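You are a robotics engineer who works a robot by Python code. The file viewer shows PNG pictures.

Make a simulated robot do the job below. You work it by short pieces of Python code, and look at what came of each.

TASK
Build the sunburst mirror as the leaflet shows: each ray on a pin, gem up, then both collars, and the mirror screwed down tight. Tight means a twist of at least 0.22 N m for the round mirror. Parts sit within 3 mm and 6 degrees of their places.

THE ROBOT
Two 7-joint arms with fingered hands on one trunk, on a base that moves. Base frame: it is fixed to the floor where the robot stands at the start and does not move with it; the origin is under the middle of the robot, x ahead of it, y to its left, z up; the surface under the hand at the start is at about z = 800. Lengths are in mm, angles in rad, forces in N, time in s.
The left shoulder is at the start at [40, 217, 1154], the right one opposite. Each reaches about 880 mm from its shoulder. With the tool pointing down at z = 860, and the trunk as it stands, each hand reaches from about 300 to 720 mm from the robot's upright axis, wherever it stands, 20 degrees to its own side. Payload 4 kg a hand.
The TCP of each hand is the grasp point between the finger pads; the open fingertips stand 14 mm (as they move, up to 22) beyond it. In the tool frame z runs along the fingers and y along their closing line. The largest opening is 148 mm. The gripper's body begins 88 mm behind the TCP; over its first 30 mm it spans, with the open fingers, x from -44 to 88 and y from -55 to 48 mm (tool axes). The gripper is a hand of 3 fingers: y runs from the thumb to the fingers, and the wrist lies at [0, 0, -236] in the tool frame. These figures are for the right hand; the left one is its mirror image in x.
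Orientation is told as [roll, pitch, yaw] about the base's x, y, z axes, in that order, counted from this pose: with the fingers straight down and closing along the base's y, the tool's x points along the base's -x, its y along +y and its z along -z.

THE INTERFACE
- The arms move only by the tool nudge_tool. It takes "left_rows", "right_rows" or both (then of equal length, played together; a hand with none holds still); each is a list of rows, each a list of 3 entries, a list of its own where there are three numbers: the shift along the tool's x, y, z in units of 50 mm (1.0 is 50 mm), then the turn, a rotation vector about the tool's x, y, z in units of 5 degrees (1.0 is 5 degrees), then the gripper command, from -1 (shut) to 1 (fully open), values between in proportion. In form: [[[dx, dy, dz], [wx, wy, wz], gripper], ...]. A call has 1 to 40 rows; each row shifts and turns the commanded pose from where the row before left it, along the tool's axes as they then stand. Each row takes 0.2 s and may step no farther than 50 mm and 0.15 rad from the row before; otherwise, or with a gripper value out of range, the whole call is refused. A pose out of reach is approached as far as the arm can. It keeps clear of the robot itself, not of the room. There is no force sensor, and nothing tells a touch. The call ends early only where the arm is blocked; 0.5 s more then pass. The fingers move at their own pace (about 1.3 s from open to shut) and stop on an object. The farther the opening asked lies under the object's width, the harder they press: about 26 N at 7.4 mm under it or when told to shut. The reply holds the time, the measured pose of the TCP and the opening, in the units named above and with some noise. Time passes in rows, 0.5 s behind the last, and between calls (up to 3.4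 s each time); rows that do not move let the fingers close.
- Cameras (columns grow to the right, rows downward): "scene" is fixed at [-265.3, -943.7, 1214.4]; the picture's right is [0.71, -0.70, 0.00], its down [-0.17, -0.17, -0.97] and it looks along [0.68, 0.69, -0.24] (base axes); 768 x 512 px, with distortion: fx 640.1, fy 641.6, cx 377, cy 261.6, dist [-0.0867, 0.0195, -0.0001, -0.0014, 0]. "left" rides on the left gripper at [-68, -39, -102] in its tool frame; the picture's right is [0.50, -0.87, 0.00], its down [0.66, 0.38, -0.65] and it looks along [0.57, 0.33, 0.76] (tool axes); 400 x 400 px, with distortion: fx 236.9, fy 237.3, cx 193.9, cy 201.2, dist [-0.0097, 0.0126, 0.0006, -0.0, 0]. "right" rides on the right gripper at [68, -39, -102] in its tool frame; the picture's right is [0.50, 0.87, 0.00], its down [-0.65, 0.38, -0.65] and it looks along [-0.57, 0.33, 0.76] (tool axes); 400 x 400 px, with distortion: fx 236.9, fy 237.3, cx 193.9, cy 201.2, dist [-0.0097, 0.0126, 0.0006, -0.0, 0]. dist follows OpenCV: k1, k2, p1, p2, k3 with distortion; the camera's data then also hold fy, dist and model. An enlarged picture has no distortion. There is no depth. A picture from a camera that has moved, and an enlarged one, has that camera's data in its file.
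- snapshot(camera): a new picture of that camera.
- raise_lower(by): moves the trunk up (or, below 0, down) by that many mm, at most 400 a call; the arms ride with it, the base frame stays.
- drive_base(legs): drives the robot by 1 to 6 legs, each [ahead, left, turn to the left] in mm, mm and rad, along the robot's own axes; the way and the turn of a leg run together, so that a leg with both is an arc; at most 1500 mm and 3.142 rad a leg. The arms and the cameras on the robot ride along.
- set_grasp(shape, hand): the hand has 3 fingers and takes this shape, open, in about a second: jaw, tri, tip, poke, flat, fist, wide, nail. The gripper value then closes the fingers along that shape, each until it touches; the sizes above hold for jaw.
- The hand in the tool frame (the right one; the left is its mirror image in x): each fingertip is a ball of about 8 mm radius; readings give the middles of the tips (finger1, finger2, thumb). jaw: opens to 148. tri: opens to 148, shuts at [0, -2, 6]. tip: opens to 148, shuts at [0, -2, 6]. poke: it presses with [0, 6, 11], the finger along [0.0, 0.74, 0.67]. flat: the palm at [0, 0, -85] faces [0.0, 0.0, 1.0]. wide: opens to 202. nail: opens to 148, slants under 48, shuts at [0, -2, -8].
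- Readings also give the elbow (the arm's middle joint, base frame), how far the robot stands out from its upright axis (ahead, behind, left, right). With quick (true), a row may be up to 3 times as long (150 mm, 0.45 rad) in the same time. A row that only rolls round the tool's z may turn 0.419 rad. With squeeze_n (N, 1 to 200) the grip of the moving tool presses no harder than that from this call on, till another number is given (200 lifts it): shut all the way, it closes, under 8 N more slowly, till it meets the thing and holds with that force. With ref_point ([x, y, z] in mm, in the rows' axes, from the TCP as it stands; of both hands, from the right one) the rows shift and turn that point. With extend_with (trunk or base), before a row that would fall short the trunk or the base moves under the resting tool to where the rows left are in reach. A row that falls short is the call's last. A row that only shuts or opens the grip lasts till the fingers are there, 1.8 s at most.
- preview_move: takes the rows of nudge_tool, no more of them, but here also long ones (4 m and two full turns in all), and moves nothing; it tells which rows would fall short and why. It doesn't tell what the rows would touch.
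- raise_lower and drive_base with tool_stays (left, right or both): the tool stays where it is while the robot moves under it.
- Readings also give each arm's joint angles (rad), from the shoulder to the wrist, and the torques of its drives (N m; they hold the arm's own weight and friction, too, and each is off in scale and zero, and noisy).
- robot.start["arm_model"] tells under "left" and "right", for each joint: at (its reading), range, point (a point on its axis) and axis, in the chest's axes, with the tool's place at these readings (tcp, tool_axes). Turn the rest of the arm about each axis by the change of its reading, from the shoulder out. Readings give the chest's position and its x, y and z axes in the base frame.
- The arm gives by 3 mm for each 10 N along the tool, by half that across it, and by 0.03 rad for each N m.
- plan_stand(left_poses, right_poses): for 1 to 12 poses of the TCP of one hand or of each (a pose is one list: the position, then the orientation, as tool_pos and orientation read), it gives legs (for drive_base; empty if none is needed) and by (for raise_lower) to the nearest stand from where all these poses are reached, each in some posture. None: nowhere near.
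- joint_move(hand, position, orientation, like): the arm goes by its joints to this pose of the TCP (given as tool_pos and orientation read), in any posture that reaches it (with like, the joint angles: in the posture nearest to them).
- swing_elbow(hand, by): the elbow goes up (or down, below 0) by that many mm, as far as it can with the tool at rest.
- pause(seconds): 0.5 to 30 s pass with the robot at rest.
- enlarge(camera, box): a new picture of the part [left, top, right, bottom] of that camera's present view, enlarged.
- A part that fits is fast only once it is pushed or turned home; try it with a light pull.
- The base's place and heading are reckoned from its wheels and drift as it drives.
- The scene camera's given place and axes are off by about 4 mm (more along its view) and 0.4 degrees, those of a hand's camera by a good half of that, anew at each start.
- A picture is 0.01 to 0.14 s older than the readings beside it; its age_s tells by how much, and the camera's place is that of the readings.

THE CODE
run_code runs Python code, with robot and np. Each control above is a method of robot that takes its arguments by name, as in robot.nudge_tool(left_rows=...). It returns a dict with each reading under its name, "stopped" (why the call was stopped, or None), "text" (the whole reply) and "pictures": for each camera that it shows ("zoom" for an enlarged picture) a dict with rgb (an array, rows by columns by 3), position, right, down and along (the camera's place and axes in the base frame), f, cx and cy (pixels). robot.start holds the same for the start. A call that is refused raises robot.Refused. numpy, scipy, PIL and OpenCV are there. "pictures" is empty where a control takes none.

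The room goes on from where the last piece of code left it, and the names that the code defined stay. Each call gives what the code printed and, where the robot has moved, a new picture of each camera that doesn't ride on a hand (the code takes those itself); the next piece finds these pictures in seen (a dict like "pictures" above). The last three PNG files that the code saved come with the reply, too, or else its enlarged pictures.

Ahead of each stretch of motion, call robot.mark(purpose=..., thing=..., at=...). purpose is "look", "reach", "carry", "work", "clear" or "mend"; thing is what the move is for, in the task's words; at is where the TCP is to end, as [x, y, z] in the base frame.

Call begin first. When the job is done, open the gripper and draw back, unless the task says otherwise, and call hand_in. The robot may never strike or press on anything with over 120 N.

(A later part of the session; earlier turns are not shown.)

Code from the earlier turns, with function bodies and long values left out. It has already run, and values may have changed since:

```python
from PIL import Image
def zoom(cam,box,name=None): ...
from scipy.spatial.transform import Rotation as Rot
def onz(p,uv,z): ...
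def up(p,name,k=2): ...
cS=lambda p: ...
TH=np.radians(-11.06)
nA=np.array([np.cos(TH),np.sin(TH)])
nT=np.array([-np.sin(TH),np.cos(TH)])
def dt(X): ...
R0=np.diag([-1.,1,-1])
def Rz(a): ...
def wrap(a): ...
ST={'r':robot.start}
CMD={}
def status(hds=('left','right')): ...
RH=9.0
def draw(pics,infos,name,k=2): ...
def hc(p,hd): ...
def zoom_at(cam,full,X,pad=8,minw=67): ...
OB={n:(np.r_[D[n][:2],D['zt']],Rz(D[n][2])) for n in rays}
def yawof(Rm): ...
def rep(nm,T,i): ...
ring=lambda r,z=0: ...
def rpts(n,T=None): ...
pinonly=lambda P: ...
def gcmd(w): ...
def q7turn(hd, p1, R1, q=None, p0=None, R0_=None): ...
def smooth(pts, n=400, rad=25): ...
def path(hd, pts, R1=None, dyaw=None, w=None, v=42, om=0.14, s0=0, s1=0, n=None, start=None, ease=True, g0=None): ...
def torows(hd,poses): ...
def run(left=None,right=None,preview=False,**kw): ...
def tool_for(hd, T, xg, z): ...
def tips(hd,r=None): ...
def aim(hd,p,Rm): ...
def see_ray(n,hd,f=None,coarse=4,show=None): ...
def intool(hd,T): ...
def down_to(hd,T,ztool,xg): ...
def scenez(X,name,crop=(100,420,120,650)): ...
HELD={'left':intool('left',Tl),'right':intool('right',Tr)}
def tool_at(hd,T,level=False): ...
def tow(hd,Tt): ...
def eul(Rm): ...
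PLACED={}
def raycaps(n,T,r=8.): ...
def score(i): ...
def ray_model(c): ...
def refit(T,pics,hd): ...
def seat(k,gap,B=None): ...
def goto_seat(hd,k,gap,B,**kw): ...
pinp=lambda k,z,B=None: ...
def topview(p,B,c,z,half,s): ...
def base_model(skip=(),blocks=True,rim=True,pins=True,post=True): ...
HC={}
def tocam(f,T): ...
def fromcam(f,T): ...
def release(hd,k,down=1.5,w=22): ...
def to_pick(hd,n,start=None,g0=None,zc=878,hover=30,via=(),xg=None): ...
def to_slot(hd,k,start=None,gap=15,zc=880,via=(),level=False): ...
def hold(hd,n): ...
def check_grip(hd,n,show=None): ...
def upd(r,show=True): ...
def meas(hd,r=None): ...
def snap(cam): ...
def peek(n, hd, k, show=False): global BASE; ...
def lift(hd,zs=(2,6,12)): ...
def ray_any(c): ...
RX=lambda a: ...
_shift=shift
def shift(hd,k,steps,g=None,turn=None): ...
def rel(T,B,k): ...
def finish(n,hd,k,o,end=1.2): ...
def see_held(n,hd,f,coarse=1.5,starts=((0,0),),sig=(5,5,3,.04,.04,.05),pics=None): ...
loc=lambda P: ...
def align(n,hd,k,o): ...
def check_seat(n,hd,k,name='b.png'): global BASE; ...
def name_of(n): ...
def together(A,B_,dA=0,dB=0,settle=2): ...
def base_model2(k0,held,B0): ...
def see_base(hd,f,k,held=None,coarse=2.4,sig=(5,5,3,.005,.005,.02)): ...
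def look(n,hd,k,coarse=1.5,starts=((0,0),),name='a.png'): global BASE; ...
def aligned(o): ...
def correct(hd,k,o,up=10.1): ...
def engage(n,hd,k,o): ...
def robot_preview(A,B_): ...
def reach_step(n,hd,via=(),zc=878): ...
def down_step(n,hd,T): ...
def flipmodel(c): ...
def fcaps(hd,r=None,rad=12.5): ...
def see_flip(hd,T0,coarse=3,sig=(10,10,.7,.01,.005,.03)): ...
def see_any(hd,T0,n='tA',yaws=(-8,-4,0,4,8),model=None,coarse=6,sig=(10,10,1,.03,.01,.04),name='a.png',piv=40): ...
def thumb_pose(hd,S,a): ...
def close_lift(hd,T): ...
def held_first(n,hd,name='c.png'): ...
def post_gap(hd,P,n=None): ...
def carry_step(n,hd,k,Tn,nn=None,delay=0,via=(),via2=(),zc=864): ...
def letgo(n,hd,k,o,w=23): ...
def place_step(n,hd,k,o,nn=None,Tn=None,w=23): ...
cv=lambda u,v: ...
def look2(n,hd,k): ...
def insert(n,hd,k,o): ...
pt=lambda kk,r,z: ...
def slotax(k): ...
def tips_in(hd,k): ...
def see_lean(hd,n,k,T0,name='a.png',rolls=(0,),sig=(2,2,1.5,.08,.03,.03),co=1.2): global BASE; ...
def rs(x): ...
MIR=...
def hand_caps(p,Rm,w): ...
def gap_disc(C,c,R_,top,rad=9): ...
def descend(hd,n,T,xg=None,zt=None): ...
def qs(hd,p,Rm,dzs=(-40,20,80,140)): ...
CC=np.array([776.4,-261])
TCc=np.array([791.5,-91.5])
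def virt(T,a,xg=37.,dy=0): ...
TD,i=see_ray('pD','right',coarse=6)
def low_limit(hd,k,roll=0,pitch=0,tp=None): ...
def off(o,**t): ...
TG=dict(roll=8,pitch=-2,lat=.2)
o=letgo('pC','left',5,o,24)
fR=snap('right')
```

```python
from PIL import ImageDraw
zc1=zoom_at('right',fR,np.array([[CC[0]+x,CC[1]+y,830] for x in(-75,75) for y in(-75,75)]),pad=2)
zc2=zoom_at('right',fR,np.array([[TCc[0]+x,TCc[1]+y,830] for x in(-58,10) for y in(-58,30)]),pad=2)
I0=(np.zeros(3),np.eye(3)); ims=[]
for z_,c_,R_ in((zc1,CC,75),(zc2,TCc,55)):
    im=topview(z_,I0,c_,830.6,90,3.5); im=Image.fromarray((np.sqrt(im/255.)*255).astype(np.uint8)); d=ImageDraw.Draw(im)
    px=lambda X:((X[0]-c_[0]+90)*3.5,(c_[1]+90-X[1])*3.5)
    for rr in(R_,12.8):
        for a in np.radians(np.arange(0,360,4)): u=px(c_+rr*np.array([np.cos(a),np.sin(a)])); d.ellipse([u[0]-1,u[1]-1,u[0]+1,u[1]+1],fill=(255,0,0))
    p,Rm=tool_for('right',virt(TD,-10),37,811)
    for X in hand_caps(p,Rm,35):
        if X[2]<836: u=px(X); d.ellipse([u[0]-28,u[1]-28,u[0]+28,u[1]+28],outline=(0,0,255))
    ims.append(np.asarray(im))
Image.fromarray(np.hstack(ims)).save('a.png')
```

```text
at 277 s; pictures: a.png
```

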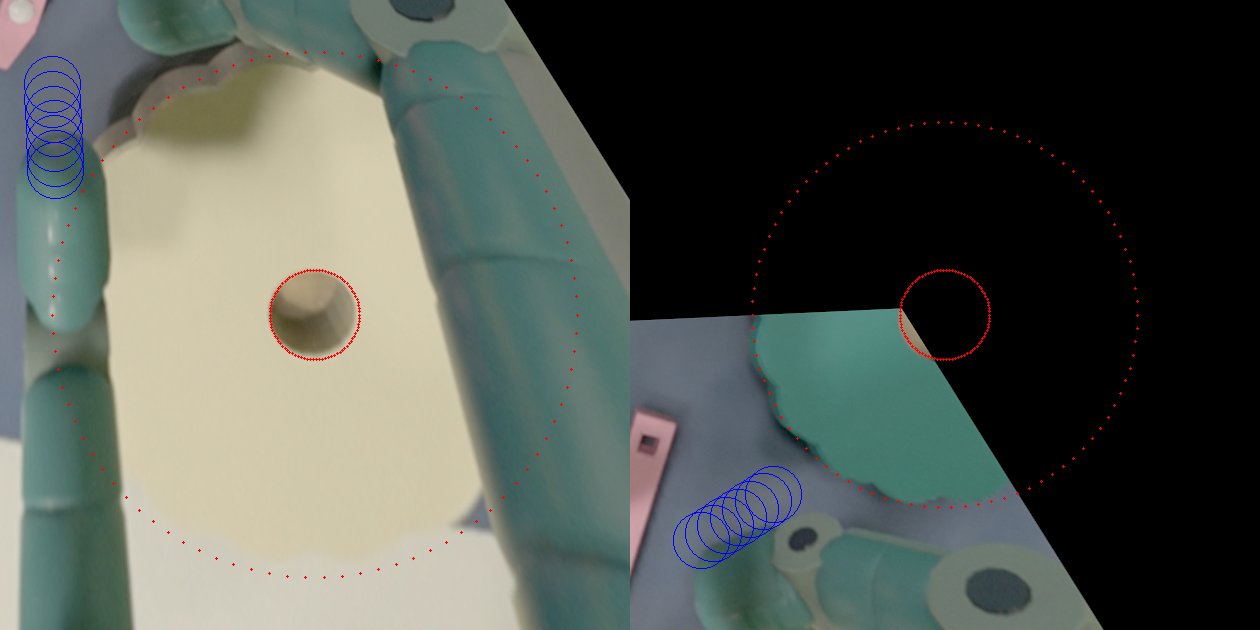

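```python
ZG=-8.0
Q=descend('right','pD',virt(TD,-10)); OB['pD']=TD
robot.mark(purpose='reach',thing='pink ray',at=Q[-1][0].tolist())
run(right=Q+[Q[-1]]); TD=check_grip('right','pD',show='a.png'); f=snap('right'); up(f,'b.png',2); status()
t,Rh=intool('right',TD); print('grip point in tool',t+Rh@[37,0,0])
```

```text
pD pos [ 706.44 -130.88  819.43] yaw -107.74 dx [-0.87  1.39  0.73] [ 0.07  0.03 -0.13] n 210 210 mad 0.055 sd [0.05 0.1  0.25] [0.15 0.16 0.08]
   in tool [ 37.16 -12.69  -7.19] yaw off -10.3
left pos [548.6 188.6 848.9] ori [  1.78   0.29 -79.24] w 24.1 q [ 1.63  0.7  -1.89  2.08 -2.17  1.56 -1.83] elb [ 414.  542. 1163.]
    err [-2.69 -1.15  0.9 ] [-0.04 -0.12  0.06] tips [[-17.1, 10.0, -7.6], [18.4, 9.8, -8.5], [-0.3, -19.8, -7.4]]
right pos [ 700.15 -169.65  812.27] ori [   0.     -0.11 -117.91] w 34.0 q [ 1.56  0.2  -2.05  0.82 -1.66  1.44 -2.69] elb [ 479. -150. 1141.]
    err [-0.85  1.73  2.89] [-0.05  0.09 -0.35] tips [[22.7, 13.1, -8.5], [-23.1, 12.7, -7.8], [-0.2, -26.0, -8.1]]
t 278.7 base [88.9, 95.1, -0.188] chest [100.2, 95.1, 1155.6]
grip point in tool [ 0.75 -6.06 -7.12]
at 279 s; pictures: scene, a.png, b.png
```

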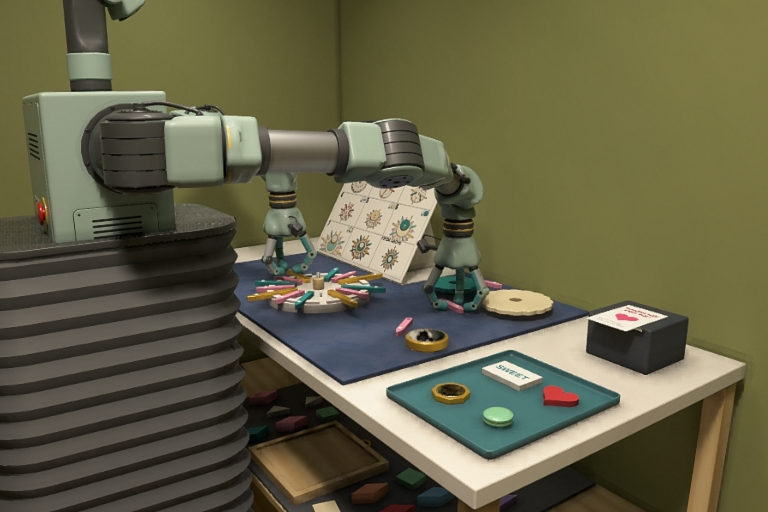

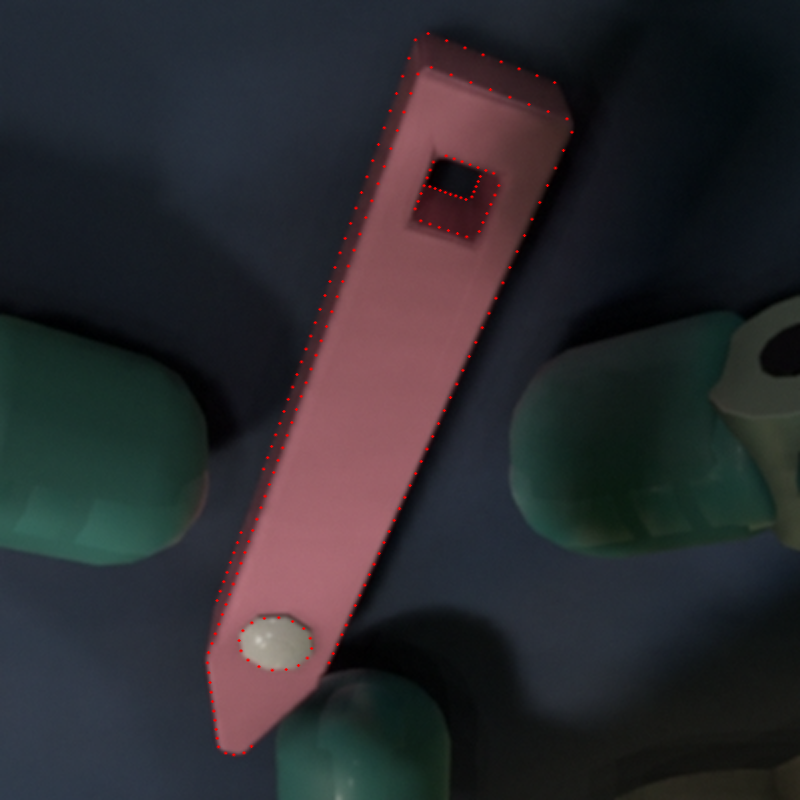

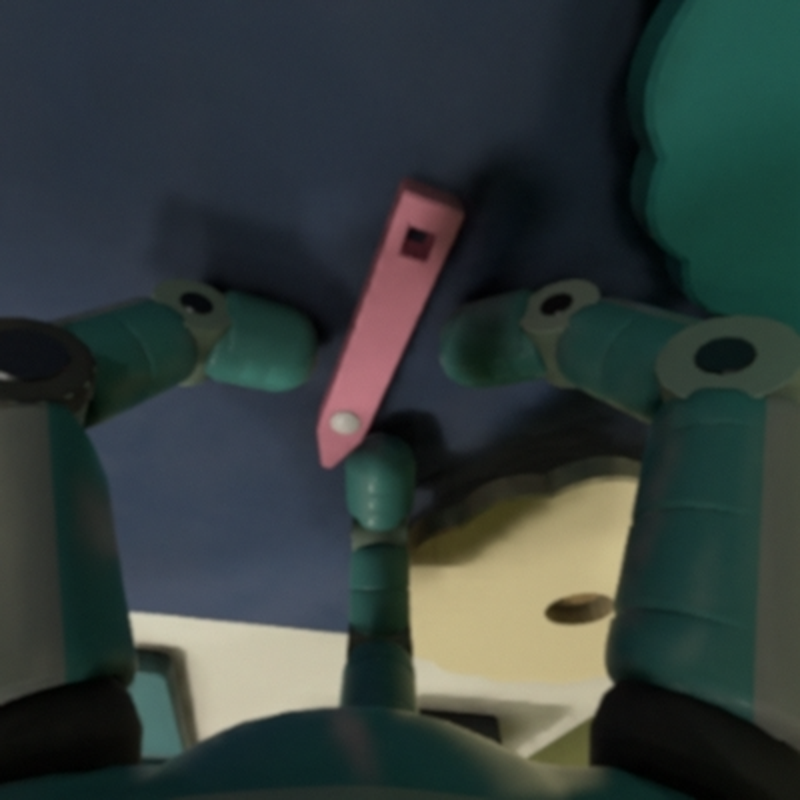

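```python
c=CMD['right']; gp=c[0]+c[1]@[0,-5.2,0]
def rotp(a,dz,g): Q=Rz(np.radians(a)); return (gp+Q@(c[0]-gp)+[0,0,dz]+c[1][:,1]*(-.7),Q@c[1],g)
P=[rotp(2,-.6,gcmd(26)),rotp(5,-1.2,gcmd(26)),rotp(8,-1.2,gcmd(26)),rotp(10,-1.2,-1),rotp(10,-1.2,-1),rotp(10,-1.2,-1),rotp(10,-1.2,-1)]+[rotp(10,-1.2+z,-1) for z in(1.5,4,8,14)]
HELD['right']=(np.array([37.,-5,-8]),np.diag([-1.,1,-1]))
robot.mark(purpose='reach',thing='pink ray',at=meas('right')[0].tolist())
run(right=P,squeeze_n=5); print('w',ST['r']['right_width'],ST['r']['right_fingertips']); T=held_first('pD','right')
for ro in(0,3,6,-3): print(ro,low_limit('right',11,ro).round(1))
```

```text
w 16.1 [[11.0, 6.7, -9.1], [-11.9, 8.4, -9.0], [0.0, -16.3, -7.7]]
held pD score 4.44 mad 0.054 in tool [38.09 -5.17 -7.2 ] ypr [-107.2    -0.72  -13.96]
0 [-2.4 -1.7 12.1]
3 [-3.8 -2.4 13.8]
6 [-5.3 -2.9 15.5]
-3 [-1.2 -1.1 10.4]
at 281 s; pictures: scene, c.png
```

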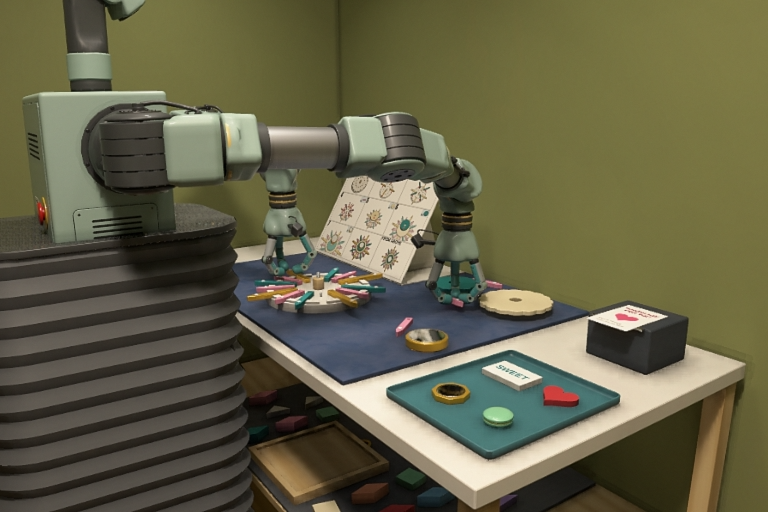

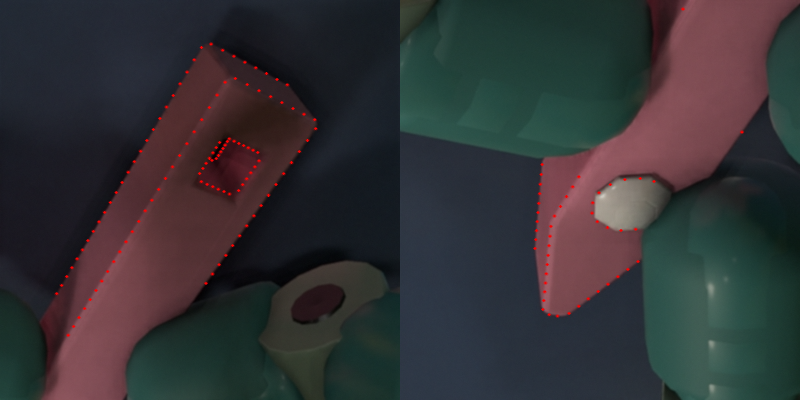

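```python
def to_slot2(hd,k,gap=15,roll=0,pitch=0,zc=858,via=()):
    T0=seat(k,gap); Rr=T0[1]@Rot.from_euler('xy',[roll,pitch],degrees=True).as_matrix(); foot=T0[0]-T0[1]@[0,0,RH]
    p,Rm=tool_at(hd,(foot+Rr@[0,0,RH],Rr)); d,q,e=q7turn(hd,p,Rm); start=CMD[hd]
    p=p-(meas(hd)[0]-CMD[hd][0]); d+=wrap(yawof(Rm)-yawof(start[1])-d); print('to slot',k,'turn %.0f'%np.degrees(d),'q',q,'ik %.1f'%e)
    s=start[0]; return path(hd,[np.r_[s[:2],max(zc,s[2]+1)],*via,np.r_[p[:2],zc],p],Rm,d,v=36,s0=10,s1=8,start=start),p
def tb(d,t,z): return np.r_[d*np.array(nA)[:2]+t*np.array(nT)[:2],z]
print(dt(tb(500,400,880)))
PR,p=to_slot2('right',11,gap=14.5,roll=-9,pitch=-2)
s=CMD['left'][0]; PL=path('left',[s+[0,0,22],tb(495,400,885)],Rz(np.radians(-50))@R0,v=36,s0=12,w=35)
print(len(PL),len(PR),post_gap('right',PR,'pD'),post_gap('left',PL)); robot_preview(PL,PR)
robot.mark(purpose='carry',thing='pink ray',at=p.tolist())
together(PL,PR); status(); assert ST['r']['right_width']>5
T,B,o=look('pD','right',11,coarse=4.2); T,B,o=look('pD','right',11,coarse=.6); print(low_limit('right',11,o['roll'],o['pitch']))
```

```text
[500. 400. 880.]
to slot 11 turn -18 q [ 1.63  0.2  -1.9   1.87 -2.14  1.57 -1.49] ik 0.0
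6 11 30.145572743833547 45.960174878028354
left pos [559.7 295.3 884.7] ori [ -0.06   0.06 -49.9 ] w 34.5 q [ 1.7   1.01 -1.86  2.09 -2.1   1.65 -1.67] elb [ 330.  624. 1174.]
    err [-2.84 -2.31 -0.3 ] [0.01 0.08 0.1 ] tips [[-22.0, 13.1, -8.4], [22.0, 12.7, -7.9], [-0.8, -24.6, -7.4]]
right pos [507.5   5.2 843.8] ori [   5.04   -1.38 -125.59] w 16.6 q [ 1.73  0.16 -2.02  1.89 -2.02  1.41 -1.4 ] elb [ 477. -136. 1204.]
    err [-2.72 -0.05  1.25] [-0.04  0.03  0.  ] tips [[8.8, 7.5, -9.9], [-11.6, 7.2, -10.2], [-0.7, -16.6, -8.9]]
t 284.9 base [88.9, 95.1, -0.188] chest [98.8, 96.2, 1156.7]
held pD score 3.63 mad 0.063 in tool [37.99 -4.42 -7.  ] ypr [-124.94   -2.51   -8.43]
base [559.62  92.87 829.66] ypr [-11.68  -0.12   0.07] n 212 mad 0.113 score 3.66
   REL rad 2.29 lat 1.28 up 11.65 slat 0.71 sup 13.62 yaw -0.76 pitch -2.62 roll -8.52
held pD score 3.60 mad 0.068 in tool [37.99 -4.47 -7.09] ypr [-124.92   -2.44   -8.35]
base [559.63  92.86 829.68] ypr [-11.7   -0.13   0.11] n 214 mad 0.120 score 3.70
   REL rad 2.26 lat 1.24 up 11.76 slat 0.71 sup 13.71 yaw -0.71 pitch -2.60 roll -8.43
[-0.21 -2.83  4.49]
at 285 s; pictures: scene, a.png
```

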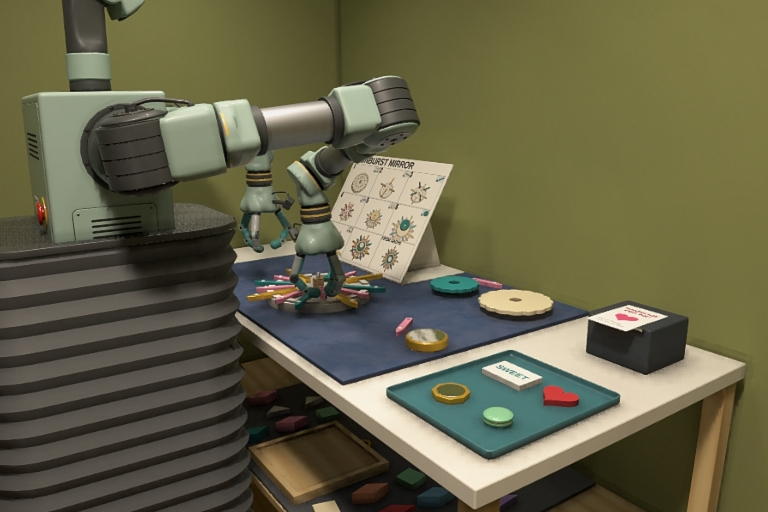

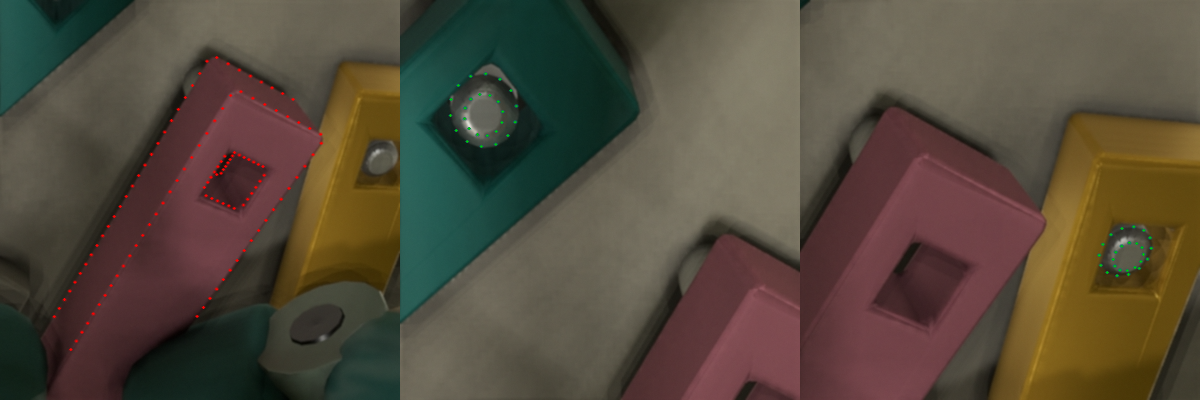

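```python
def insert_r(n,hd,k,o,roll=0,pitch=-2):
    TG=dict(roll=roll,pitch=pitch,lat=.025*roll,slat=.03*roll)
    for it in range(4):
        e=off(o,**TG)
        if abs(e['rad'])<1.3 and abs(e['lat'])<1.1 and e['up']<12 and abs(e['yaw'])<1.2 and abs(e['roll'])<3 and abs(e['pitch'])<2.5: break
        run(**{hd:correct(hd,k,e,up=10.2)}); T,B,o=look2(n,hd,k)
    lev=0
    for it in range(6):
        e=off(o,**TG); lim=low_limit(hd,k,o['roll'],o['pitch']).max()
        if o['up']<4.9 and o['up']<max(lim,2.6)+1.0 and abs(e['slat'])<.9: return o
        assert max(abs(e['rad']),abs(e['lat']),abs(e['slat']))<2.2 and abs(o['pitch'])<7.5 and abs(o['roll'])<13,'odd state'
        yw=-e['yaw']*(abs(e['yaw'])>.3)
        if o['up']>7.4:
            r_,l_=-.75*e['rad'],-.75*e['lat']; pt=0 if it==0 else -max(min(e['pitch']*.8,4.5-lev),0); lev-=pt
            dz=o['up']-5.6 if it==0 else max(min(o['up']-5.6,o['sup']-5.6-43*np.radians(pt)),0)
            P=[_shift(hd,k,[(r_,l_,-dz*s)],turn=np.array([0,pt*s,yw]))[0] for s in(0,.12,.4,.75,1,1)]
        else:
            r_=-.5*e['rad']; l_=-.6*(e['lat']+2*e['slat'])/3; dz=o['up']-max(min(lim,4.2),2.6)
            assert dz>-.5; dz=max(dz,0)
            P=[_shift(hd,k,[(r_,l_,-dz*s)],turn=np.array([0,0,yw*.7]))[0] for s in(.2,.6,1,1)]
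        run(**{hd:P}); T,B,o=look2(n,hd,k)
    raise RuntimeError('not in')
o=insert_r('pD','right',11,o,roll=-8.5,pitch=-2.3); print(o)
```

```text
held pD score 3.64 mad 0.069 in tool [37.99 -4.46 -7.06] ypr [-124.51   -2.59   -8.44]
base [559.78  92.48 830.09] ypr [-12.16   0.05  -0.04] n 202 mad 0.117 score 3.64
   REL rad -0.10 lat 0.64 up 9.91 slat 0.75 sup 11.81 yaw 0.15 pitch -2.54 roll -8.42
held pD score 3.61 mad 0.060 in tool [37.68 -4.14 -8.61] ypr [-124.57   -0.32   -8.56]
base [560.16  91.85 828.77] ypr [-12.04   0.11   0.07] n 193 mad 0.110 score 3.67
   REL rad -0.69 lat 0.17 up 7.96 slat 0.15 sup 8.21 yaw -0.03 pitch -0.34 roll -8.43
held pD score 3.42 mad 0.070 in tool [37.48 -4.56 -8.95] ypr [-124.     -1.33   -7.51]
base [559.96  91.44 828.95] ypr [-12.08   0.12   0.01] n 208 mad 0.106 score 3.57
   REL rad 0.07 lat -0.04 up 4.72 slat 0.40 sup 5.69 yaw 0.58 pitch -1.30 roll -7.40
{'rad': np.float64(0.06868628622004581), 'lat': np.float64(-0.036540826549152645), 'up': np.float64(4.717441189529003), 'slat': np.float64(0.39606871916125264), 'sup': np.float64(5.694127828860435), 'yaw': np.float64(0.5765933942638818), 'pitch': np.float64(-1.3015077948005775), 'roll': np.float64(-7.3967949931327)}
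at 288 s; pictures: scene, a.png
```

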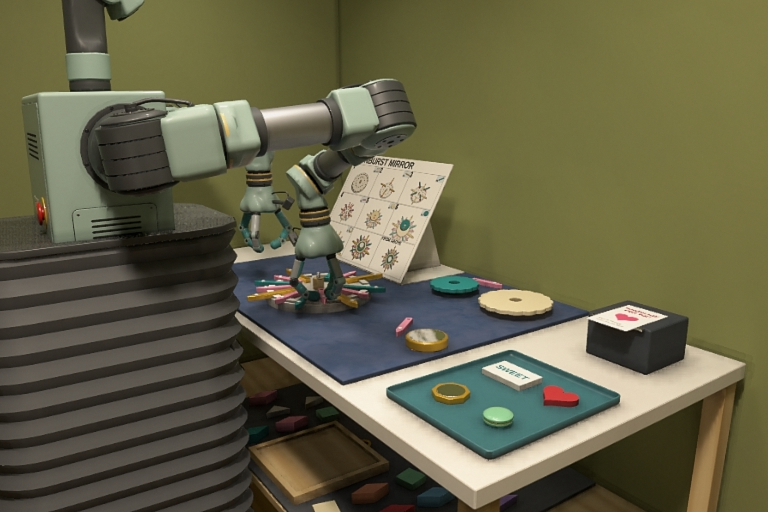

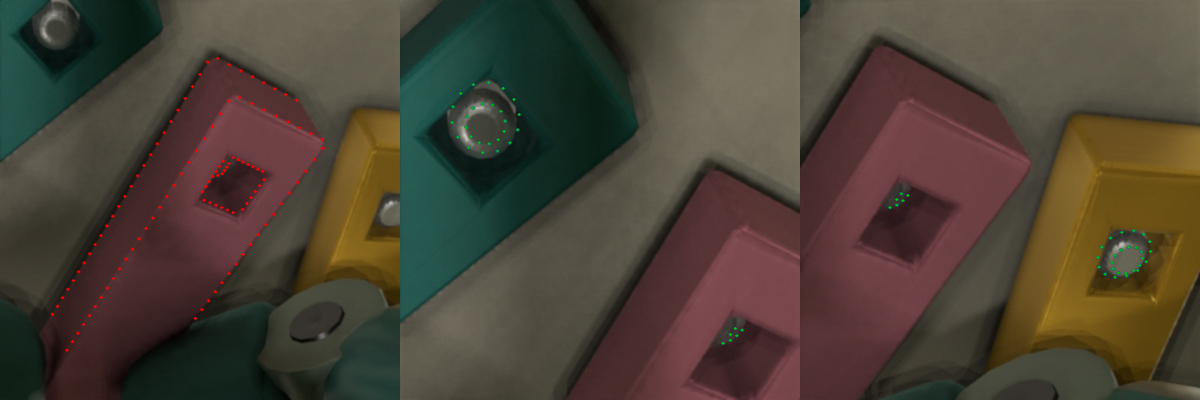

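```python
def letgo2(n,hd,k,steps,w=25,turn=None):
    robot.mark(purpose='clear',thing=name_of(n),at=(meas(hd)[0]+[0,0,10]).tolist())
    P=shift(hd,k,steps,turn=turn); c=P[-1]; g=gcmd(w)
    run(**{hd:P+[c,(c[0],c[1],g)]+[(c[0]+[0,0,z],c[1],g) for z in(3,9,14)]}); PLACED[k]=n; HC.pop(hd,None)
    return check_seat(n,hd,k)
o=letgo2('pD','right',11,[(0,-.1,-.4),(0,-.1,-.9)],turn=(0,0,-.5))
```

```text
base [559.94  93.12 828.85] ypr [-11.55  -0.24   0.19] n 250 mad 0.109 score 3.68
   REL rad -0.51 lat 0.02 up -0.39 slat -0.33 sup 0.05 yaw -0.46 pitch -0.59 roll 0.54
at 291 s; pictures: scene, b.png
```

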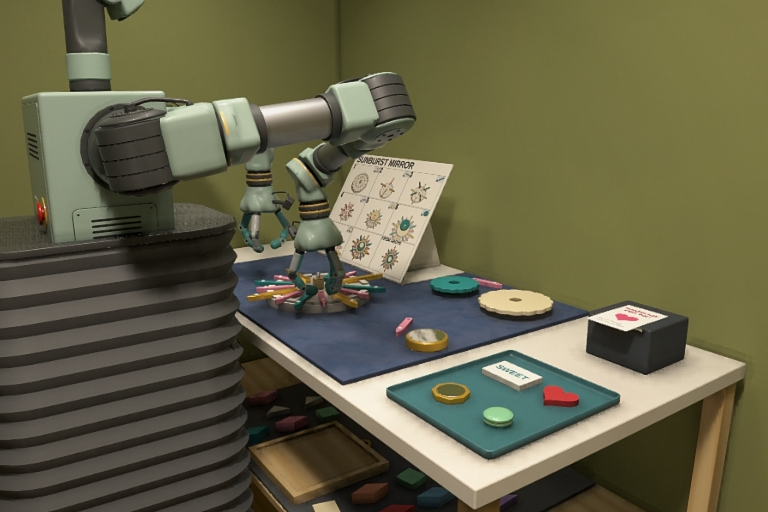

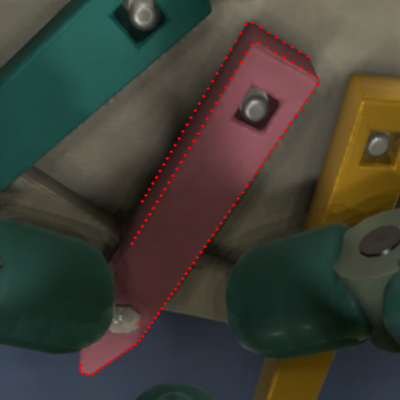

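```python
ZG=-8.3
s=CMD['right'][0]; PR=path('right',[s+[0,0,25],tb(425,-285,900)],Rz(np.radians(-125))@R0,v=42,s0=12,w=35)
PL,p=to_pick('left','pE',zc=885,hover=17); PL=hold('left',3)+PL
print(len(PL),len(PR),post_gap('left',PL),post_gap('right',PR)); 
n_=max(len(PL),len(PR)); print([round(np.linalg.norm(PL[min(j,len(PL)-1)][0]-PR[min(j,len(PR)-1)][0])) for j in range(n_)])
pp_,Rm=tool_for('left',OB['pE'],37,811); print('mirror gap',gap_disc(hand_caps(pp_,Rm,35),MIR,38,825.6))
robot_preview(PL,PR)
robot.mark(purpose='reach',thing='pink ray',at=p.tolist())
together(PL,PR); status()
TE,i=see_ray('pE','left',coarse=6); print('score %.2f'%score(i),intool('left',TE)[0]); draw([i['S'][0]['p']],[i],'b.png',1); up(snap('left'),'a.png',2)
```

```text
to pE turn 77 q [ 1.52 -0.34 -1.81  0.95 -1.97  1.64 -0.13] ik 0.0
17 12 14.528003113093177 46.160406443514475
[296, 320, 360, 387, 399, 400, 401, 402, 404, 407, 397, 374, 337, 301, 268, 259, 262]
mirror gap 12.820309350646863
left pos [ 533.4 -173.4  846. ] ori [ 0.   -0.23 26.59] w 35.6 q [ 1.45 -0.29 -1.63  1.01 -2.22  1.8  -0.16] elb [ 450.  193. 1110.]
    err [-1.32 -1.63  0.8 ] [ 0.1  -0.21  0.06] tips [[-22.0, 13.1, -8.4], [22.0, 12.7, -7.9], [0.3, -25.8, -8.0]]
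right pos [ 362.7 -359.3  902. ] ori [   0.29    0.11 -125.02] w 33.5 q [ 2.05  1.38 -2.15  2.21 -2.1   1.71 -2.44] elb [ 208. -458. 1182.]
    err [0.27 1.94 2.  ] [-0.07 -0.3  -0.02] tips [[21.7, 11.7, -9.0], [-22.0, 12.3, -8.1], [-0.1, -24.7, -8.1]]
t 295.5 base [88.9, 95.1, -0.188] chest [97.5, 92.6, 1151.1]
pE pos [ 570.43 -159.78  819.72] yaw -153.75 dx [3.13 2.33 0.82] [-0.05 -0.03 -0.27] n 192 196 mad 0.034 sd [0.11 0.06 0.33] [0.16 0.16 0.09]
score 5.22 [-39.16  -5.94  28.06]
at 295 s; pictures: scene, b.png, a.png
```

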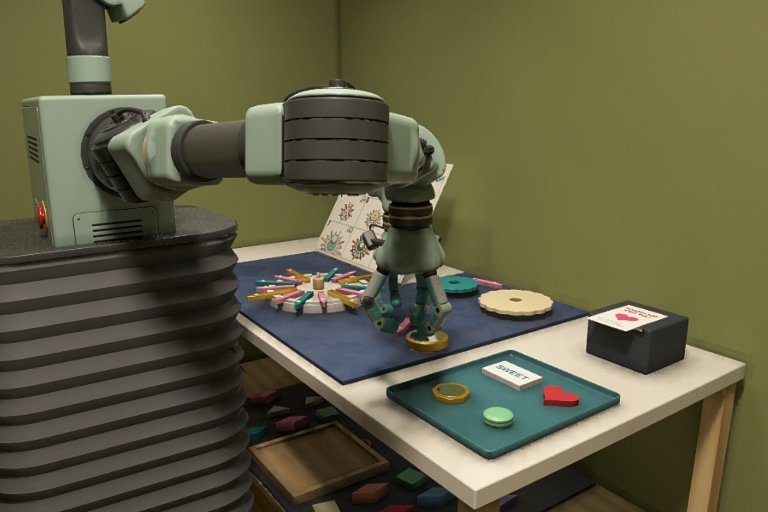

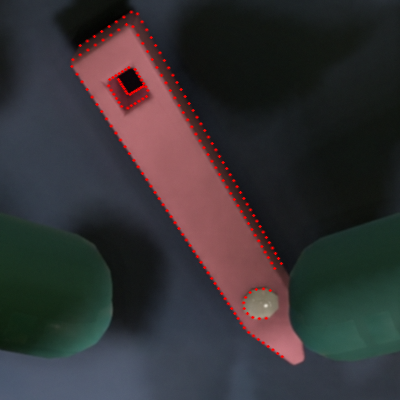

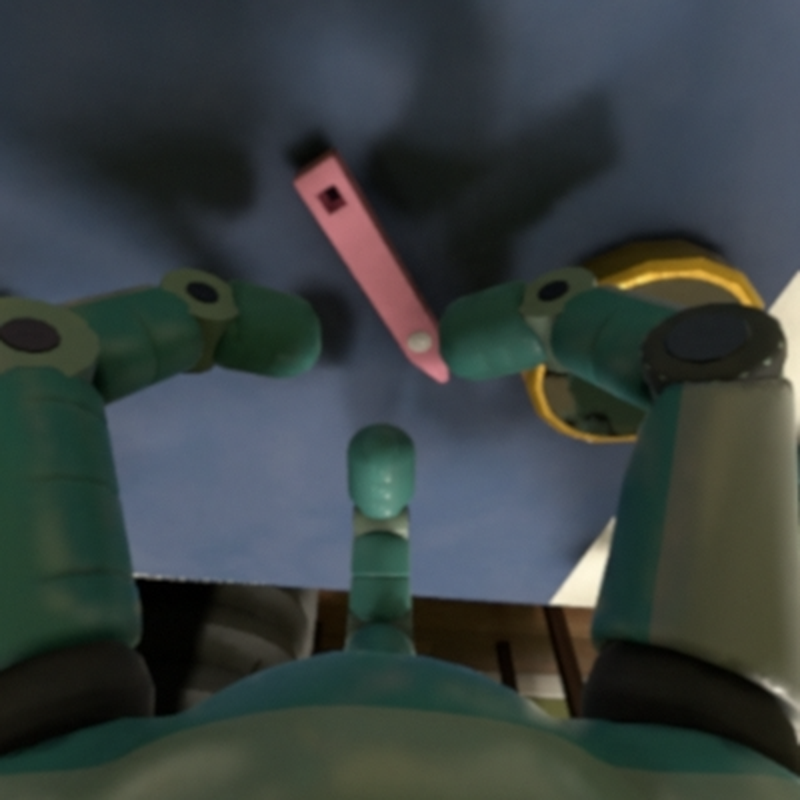

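```python
TE=down_step('pE','left',TE)
robot.mark(purpose='reach',thing='pink ray',at=meas('left')[0].tolist())
run(left=close_lift('left',TE),squeeze_n=5); print('w',ST['r']['left_width'],ST['r']['left_fingertips']); T=held_first('pE','left')
for ro in(0,3,6,9,-3): print(ro,low_limit('left',15,ro,-2).round(1))
```

```text
pE pos [ 570.91 -161.06  818.58] yaw -153.74 dx [ 0.47 -1.27 -0.32] [-0.02 -0.07  0.01] n 206 215 mad 0.044 sd [0.11 0.06 0.24] [0.16 0.15 0.09]
   in tool [-36.14  -5.95 -10.17] yaw off 0.3
w 11.6 [[-4.7, 6.8, -7.5], [8.8, 6.2, -9.6], [0.0, -19.7, -8.5]]
held pE score 4.92 mad 0.051 in tool [-36.52  -7.51  -7.43] ypr [-154.71    0.05   10.24]
0 [-0.1 -3.4  8.4]
3 [ 1.2 -2.8  6.6]
6 [ 2.5 -2.1  4.9]
9 [ 3.9 -1.4  3.2]
-3 [-1.5 -4.1 10.1]
at 300 s; pictures: scene, c.png
```

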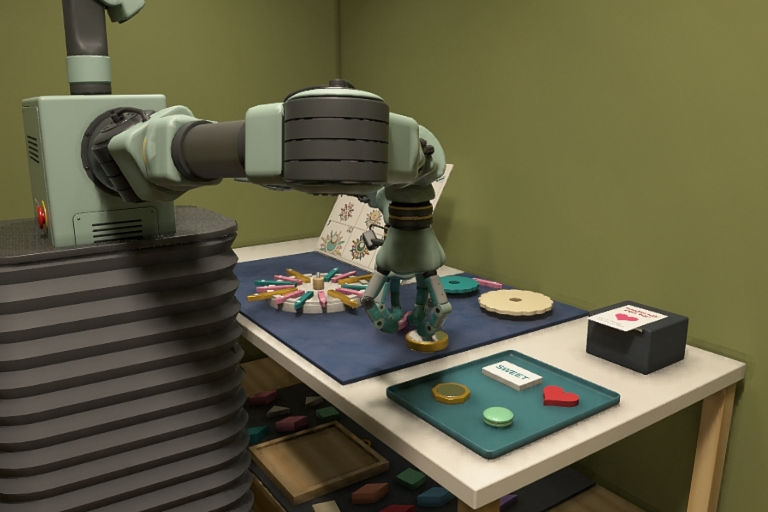

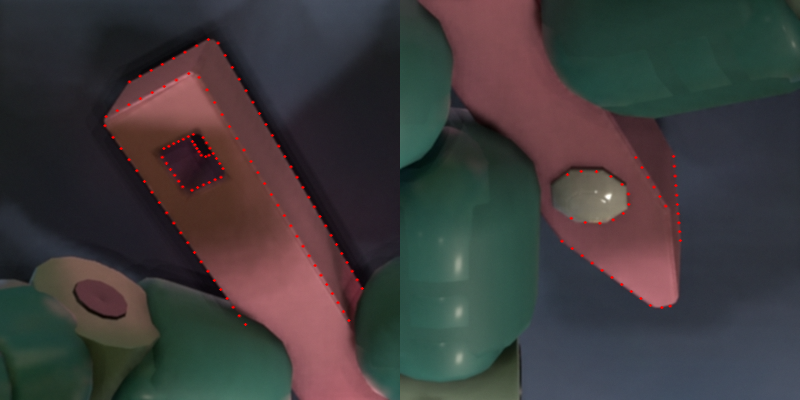

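```python
PL,p=to_slot2('left',15,gap=14.5,roll=7.5,pitch=-2); print(len(PL),post_gap('left',PL,'pE')); assert post_gap('left',PL,'pE')>7; robot_preview(PL,hold('right',1))
robot.mark(purpose='carry',thing='pink ray',at=p.tolist())
run(left=PL+[PL[-1]]*2); status(); assert ST['r']['left_width']>5
T,B,o=look('pE','left',15,coarse=4.2); T,B,o=look('pE','left',15,coarse=.6); print(low_limit('left',15,o['roll'],o['pitch']))
```

```text
to slot 15 turn 121 q [ 1.49  0.29 -1.67  1.41 -2.11  1.65  1.82] ik 0.0
18 28.569324567505383
left pos [632.9  34.  845.6] ori [  2.35   1.83 147.42] w 11.1 q [ 1.3   0.29 -1.36  1.45 -2.48  1.97  1.67] elb [ 459.  406. 1064.]
    err [-2.66  0.14  0.07] [ 0.3  -0.    0.33] tips [[-6.2, 5.2, -8.7], [9.1, 6.1, -9.3], [0.0, -19.7, -8.5]]
right pos [ 362.7 -359.5  901.9] ori [   0.29    0.11 -125.02] w 33.5 q [ 2.04  1.38 -2.15  2.21 -2.1   1.71 -2.44] elb [ 206. -457. 1181.]
    err [0.27 1.74 1.9 ] [-0.07 -0.3  -0.02] tips [[21.7, 11.7, -9.0], [-22.0, 12.3, -8.1], [-0.1, -24.7, -8.1]]
t 304.4 base [88.9, 95.1, -0.188] chest [97.3, 93.3, 1151.7]
held pE score 3.85 mad 0.040 in tool [-36.43  -7.56  -6.29] ypr [-33.44  -2.77   7.63]
base [558.75  95.95 827.99] ypr [-12.23   0.19  -0.17] n 209 mad 0.133 score 4.29
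   REL rad 0.51 lat -0.19 up 11.71 slat 0.76 sup 13.87 yaw 1.28 pitch -2.88 roll 7.85
held pE score 3.84 mad 0.039 in tool [-36.42  -7.58  -6.33] ypr [-33.47  -2.71   7.55]
base [558.69  95.89 827.98] ypr [-12.16   0.17  -0.13] n 207 mad 0.125 score 4.32
   REL rad 0.53 lat -0.16 up 11.75 slat 0.72 sup 13.87 yaw 1.18 pitch -2.82 roll 7.73
[ 1.14 -2.52  2.46]
at 304 s; pictures: scene, a.png
```

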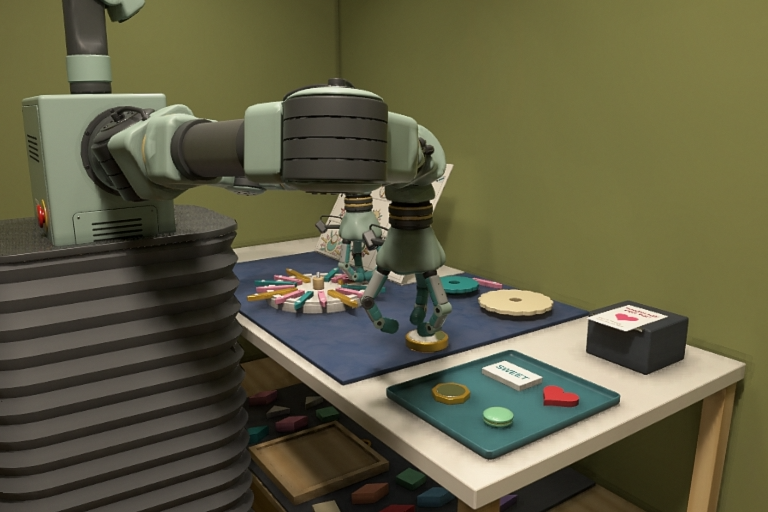

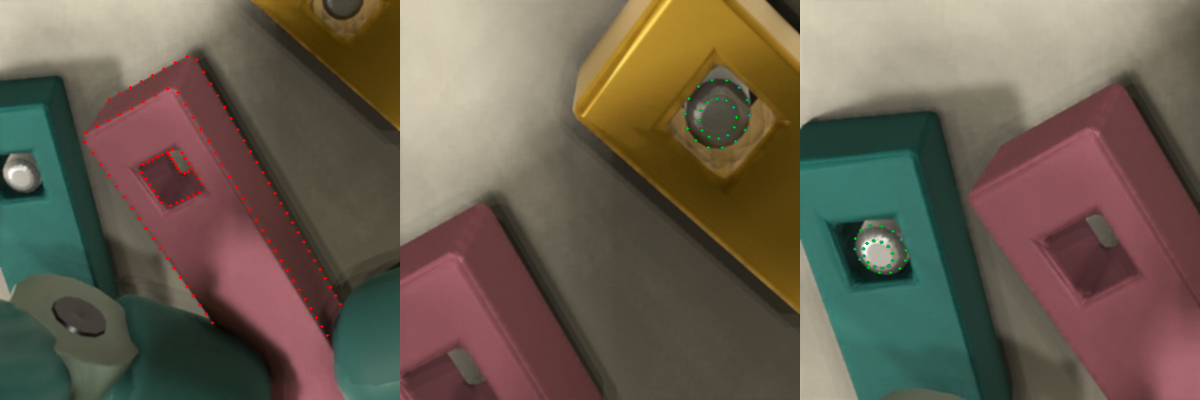

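```python
o=insert_r('pE','left',15,o,roll=7.5,pitch=-2.5)
o=letgo2('pE','left',15,[(-.4*o['rad'],-.5*(o['slat']-.2),-.3)],w=23)
```

```text
held pE score 3.61 mad 0.056 in tool [-36.4   -7.48  -6.07] ypr [-34.55  -3.17   8.1 ]
base [557.7   96.02 828.71] ypr [-12.18   0.24  -0.19] n 203 mad 0.104 score 4.25
   REL rad 0.41 lat -0.09 up 7.11 slat -0.00 sup 9.60 yaw 0.12 pitch -3.32 roll 8.36
held pE score 3.29 mad 0.053 in tool [-36.42  -8.27  -6.96] ypr [-35.61  -2.06   7.23]
base [558.32  95.99 829.68] ypr [-12.16   0.19  -0.14] n 229 mad 0.123 score 4.04
   REL rad -0.57 lat 0.31 up 3.91 slat -0.41 sup 5.55 yaw -0.96 pitch -2.18 roll 7.44
held pE score 3.36 mad 0.052 in tool [-36.28  -7.69  -7.03] ypr [-34.25  -1.75   7.53]
base [556.87  96.16 827.99] ypr [-12.16   0.25  -0.12] n 237 mad 0.117 score 4.07
   REL rad -0.55 lat 0.41 up 3.65 slat 0.71 sup 5.11 yaw 0.41 pitch -1.94 roll 7.73
base [558.74  95.37 828.91] ypr [-12.17   0.07  -0.1 ] n 259 mad 0.114 score 4.13
   REL rad -0.24 lat -0.46 up -0.13 slat -0.29 sup 0.04 yaw 0.23 pitch -0.22 roll -0.14
at 310 s; pictures: scene, a.png, b.png
```

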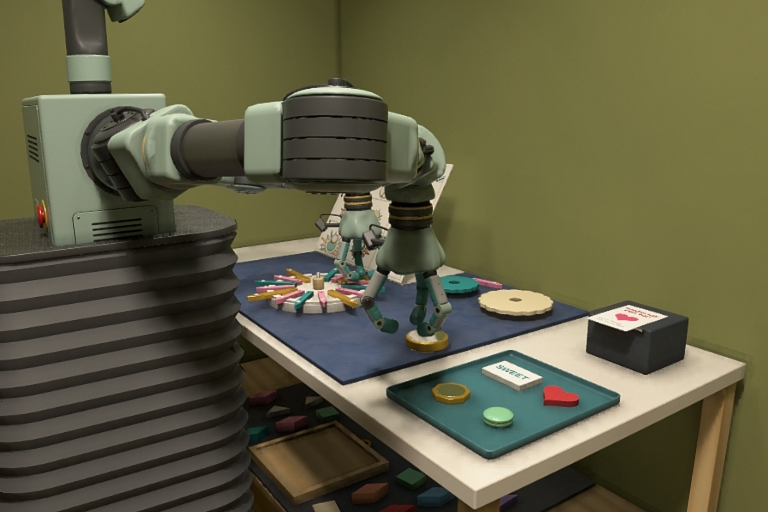

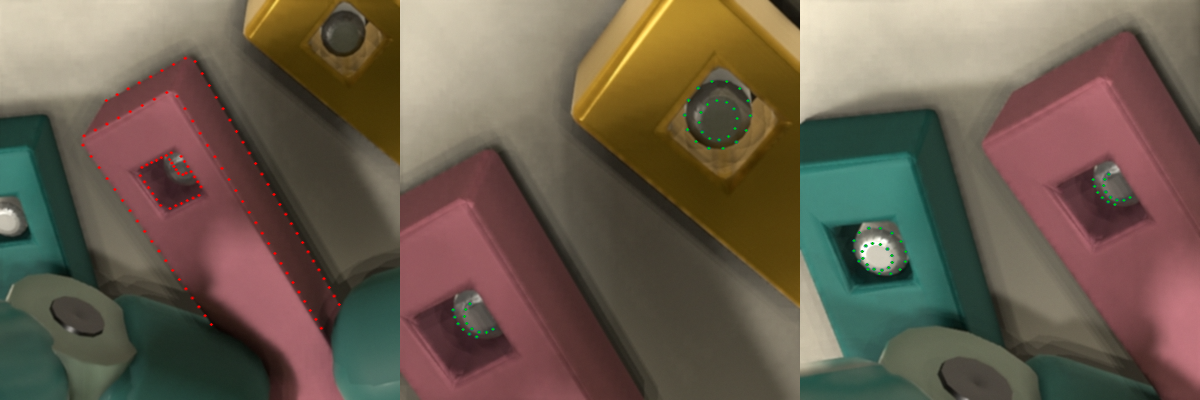

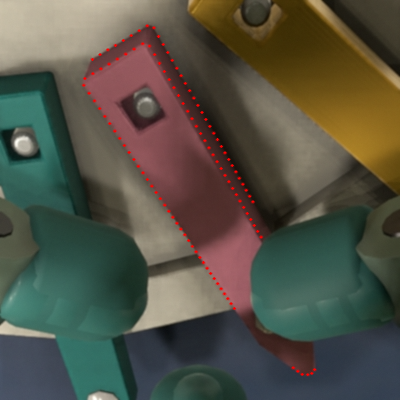

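```python
fL=snap('left'); up(fL,'a.png',2); fR=snap('right'); up(fR,'b.png',2)
zs=zoom('scene',(420,245,600,365)); zs=cS(zs); im=np.asarray(zs['rgb']).astype(np.uint8); Image.fromarray((np.sqrt(im/255.)*255).astype(np.uint8)).resize((im.shape[1]*3//2,im.shape[0]*3//2),Image.LANCZOS).save('c.png')
print(OB['pH'][0],dt(OB['pH'][0]),eul(OB['pH'][1]),nA,nT,TH); print({k:v for k,v in ST['r'].items() if k not in('pictures','text')})
```

```text
[882.76 -81.48 816.32] [882.  89. 816.] [-88.59   0.     0.  ] [ 0.98 -0.19] [0.19 0.98] -0.19303341527057286
{'stopped': None, 'clock': 310.3, 'left_tool_pos': [632.9, 32.5, 849.8], 'left_orientation': [0.041, 0.04, 2.561], 'left_width': 22.3, 'left_shape': 'nail', 'left_fingertips': [[-17.1, 10.0, -7.0], [16.1, 10.5, -8.3], [0.3, -20.2, -8.4]], 'left_joint angles': [1.311, 0.291, -1.361, 1.461, -2.478, 1.969, 1.667], 'left_joint torques': [17.36, -0.37, 3.25, -1.24, -0.08, 0.32, -0.26], 'left_elbow': [530.9, 309.9, 1068.4], 'right_tool_pos': [362.7, -359.4, 901.9], 'right_orientation': [0.005, 0.002, -2.182], 'right_width': 33.5, 'right_shape': 'nail', 'right_fingertips': [[21.7, 11.7, -9.0], [-22.0, 12.3, -8.1], [-0.1, -24.7, -8.1]], 'right_joint angles': [2.044, 1.382, -2.15, 2.208, -2.1, 1.709, -2.44], 'right_joint torques': [8.01, -8.25, 5.14, -0.8, 0.07, -0.08, -0.05], 'right_elbow': [114.1, -488.4, 1180.6], "left joints allow a turn about the tool's z of": [4.887, -1.571], 'trunk travel left (down, up)': [-325.0, 181.0], 'robot x, y, heading': [88.9, 95.1, -0.188], 'stands out': [594.0, 276.0, 362.0, 645.0], 'chest position': [97.2, 93.3, 1151.8], 'chest axes': [[0.9817, -0.1906, -0.004], [0.1906, 0.9817, 0.0016], [0.0037, -0.0023, 1.0]]}
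at 310 s; pictures: a.png, b.png, c.png
```

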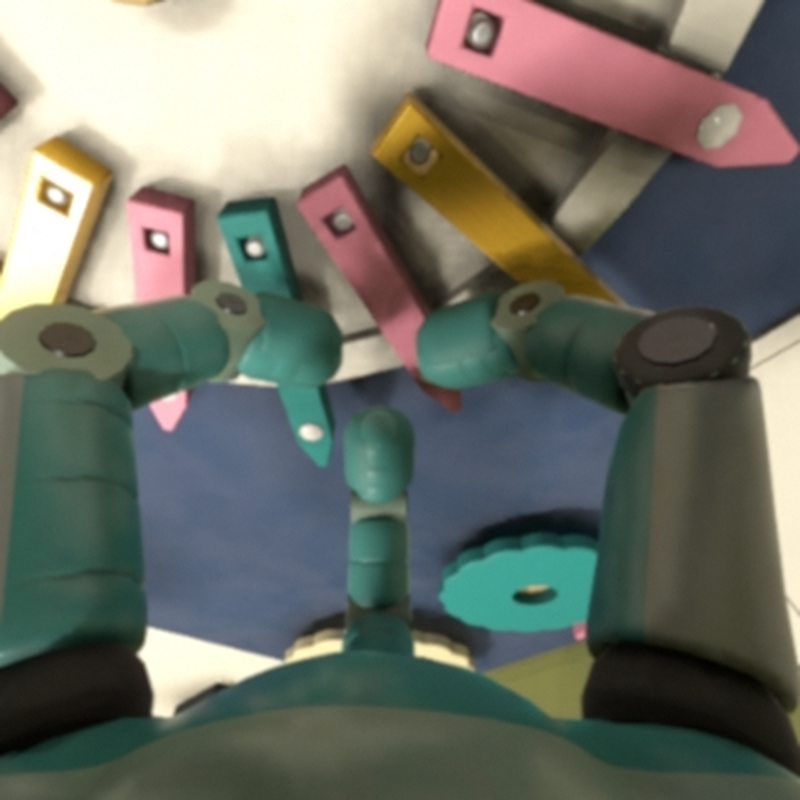

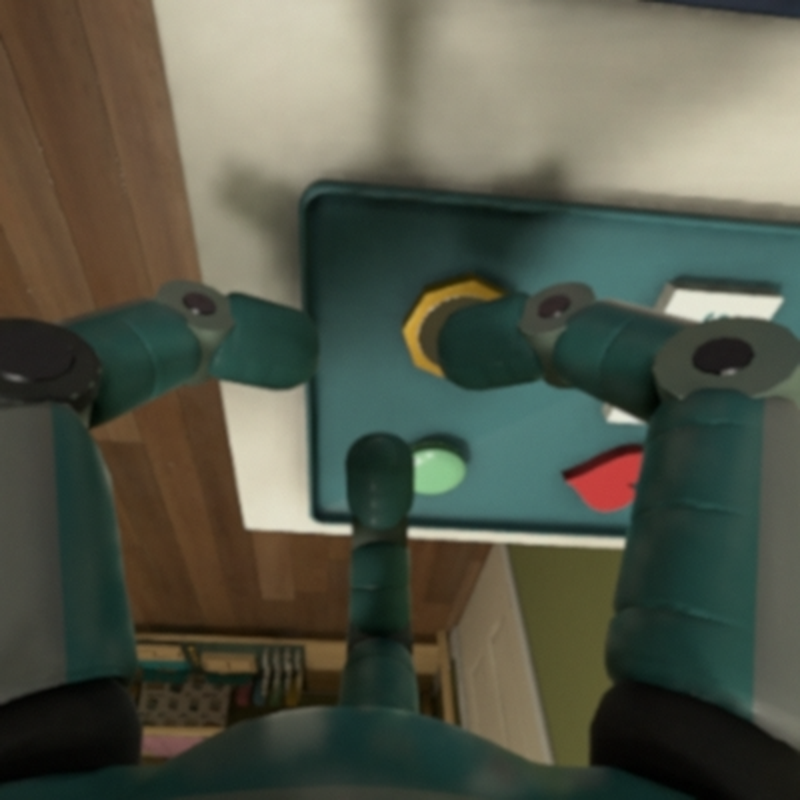

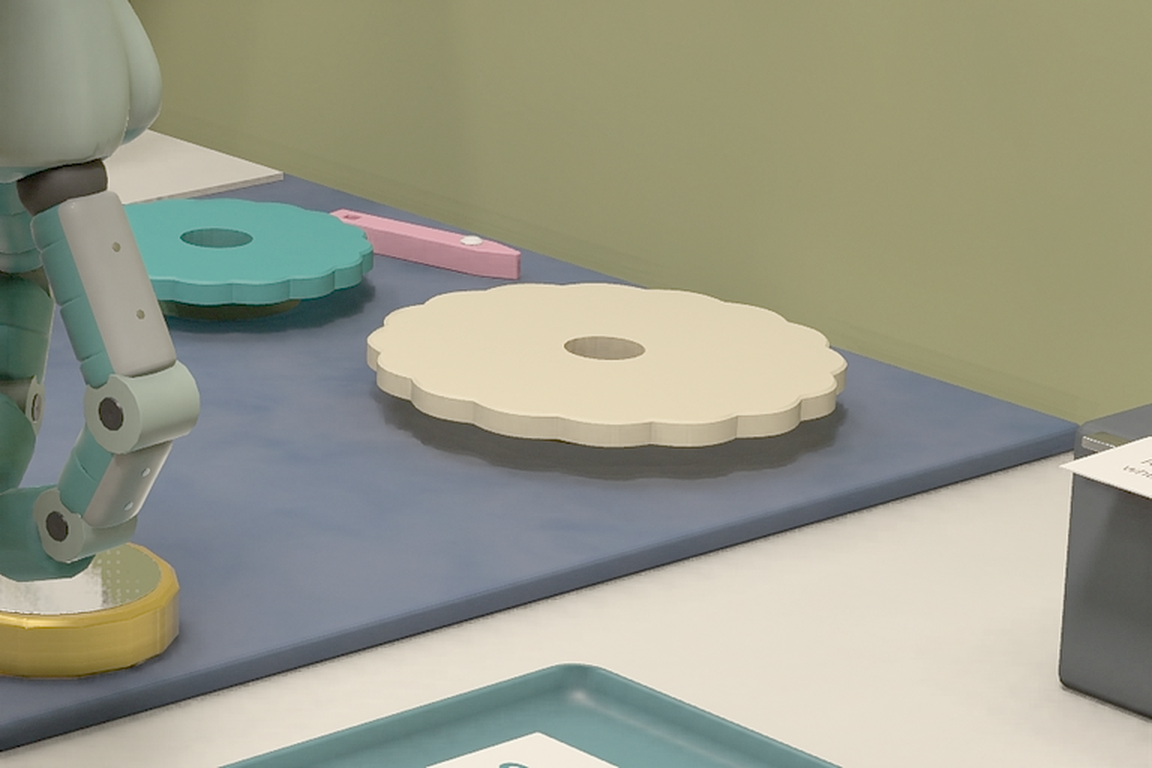

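```python
z=hc(zoom('right',(200,255,310,365)),'right'); im=np.asarray(z['rgb']).astype(np.uint8); Image.fromarray((np.sqrt(im/255.)*255).astype(np.uint8)).resize((1000,1000),Image.LANCZOS).save('a.png'); zw=z
for uv in((285,176),(640,285),(850,350),(1078,421)): print('mat edge',dt(onz(zs,np.array(uv)/1.5,807)))
z=hc(zoom('left',(225,290,305,370)),'left'); im=np.asarray(z['rgb']).astype(np.uint8); Image.fromarray((np.sqrt(im/255.)*255).astype(np.uint8)).resize((1000,1000),Image.LANCZOS).save('b.png'); zl=z
z=cS(zoom('scene',(600,330,768,512-70))); im=np.asarray(z['rgb']).astype(np.uint8); Image.fromarray((np.sqrt(im/255.)*255).astype(np.uint8)).save('c.png')
```

```text
mat edge [926. 175. 807.]
mat edge [930. -11. 807.]
mat edge [ 931. -106.  807.]
mat edge [ 932. -198.  807.]
at 310 s; pictures: a.png, b.png, c.png
```

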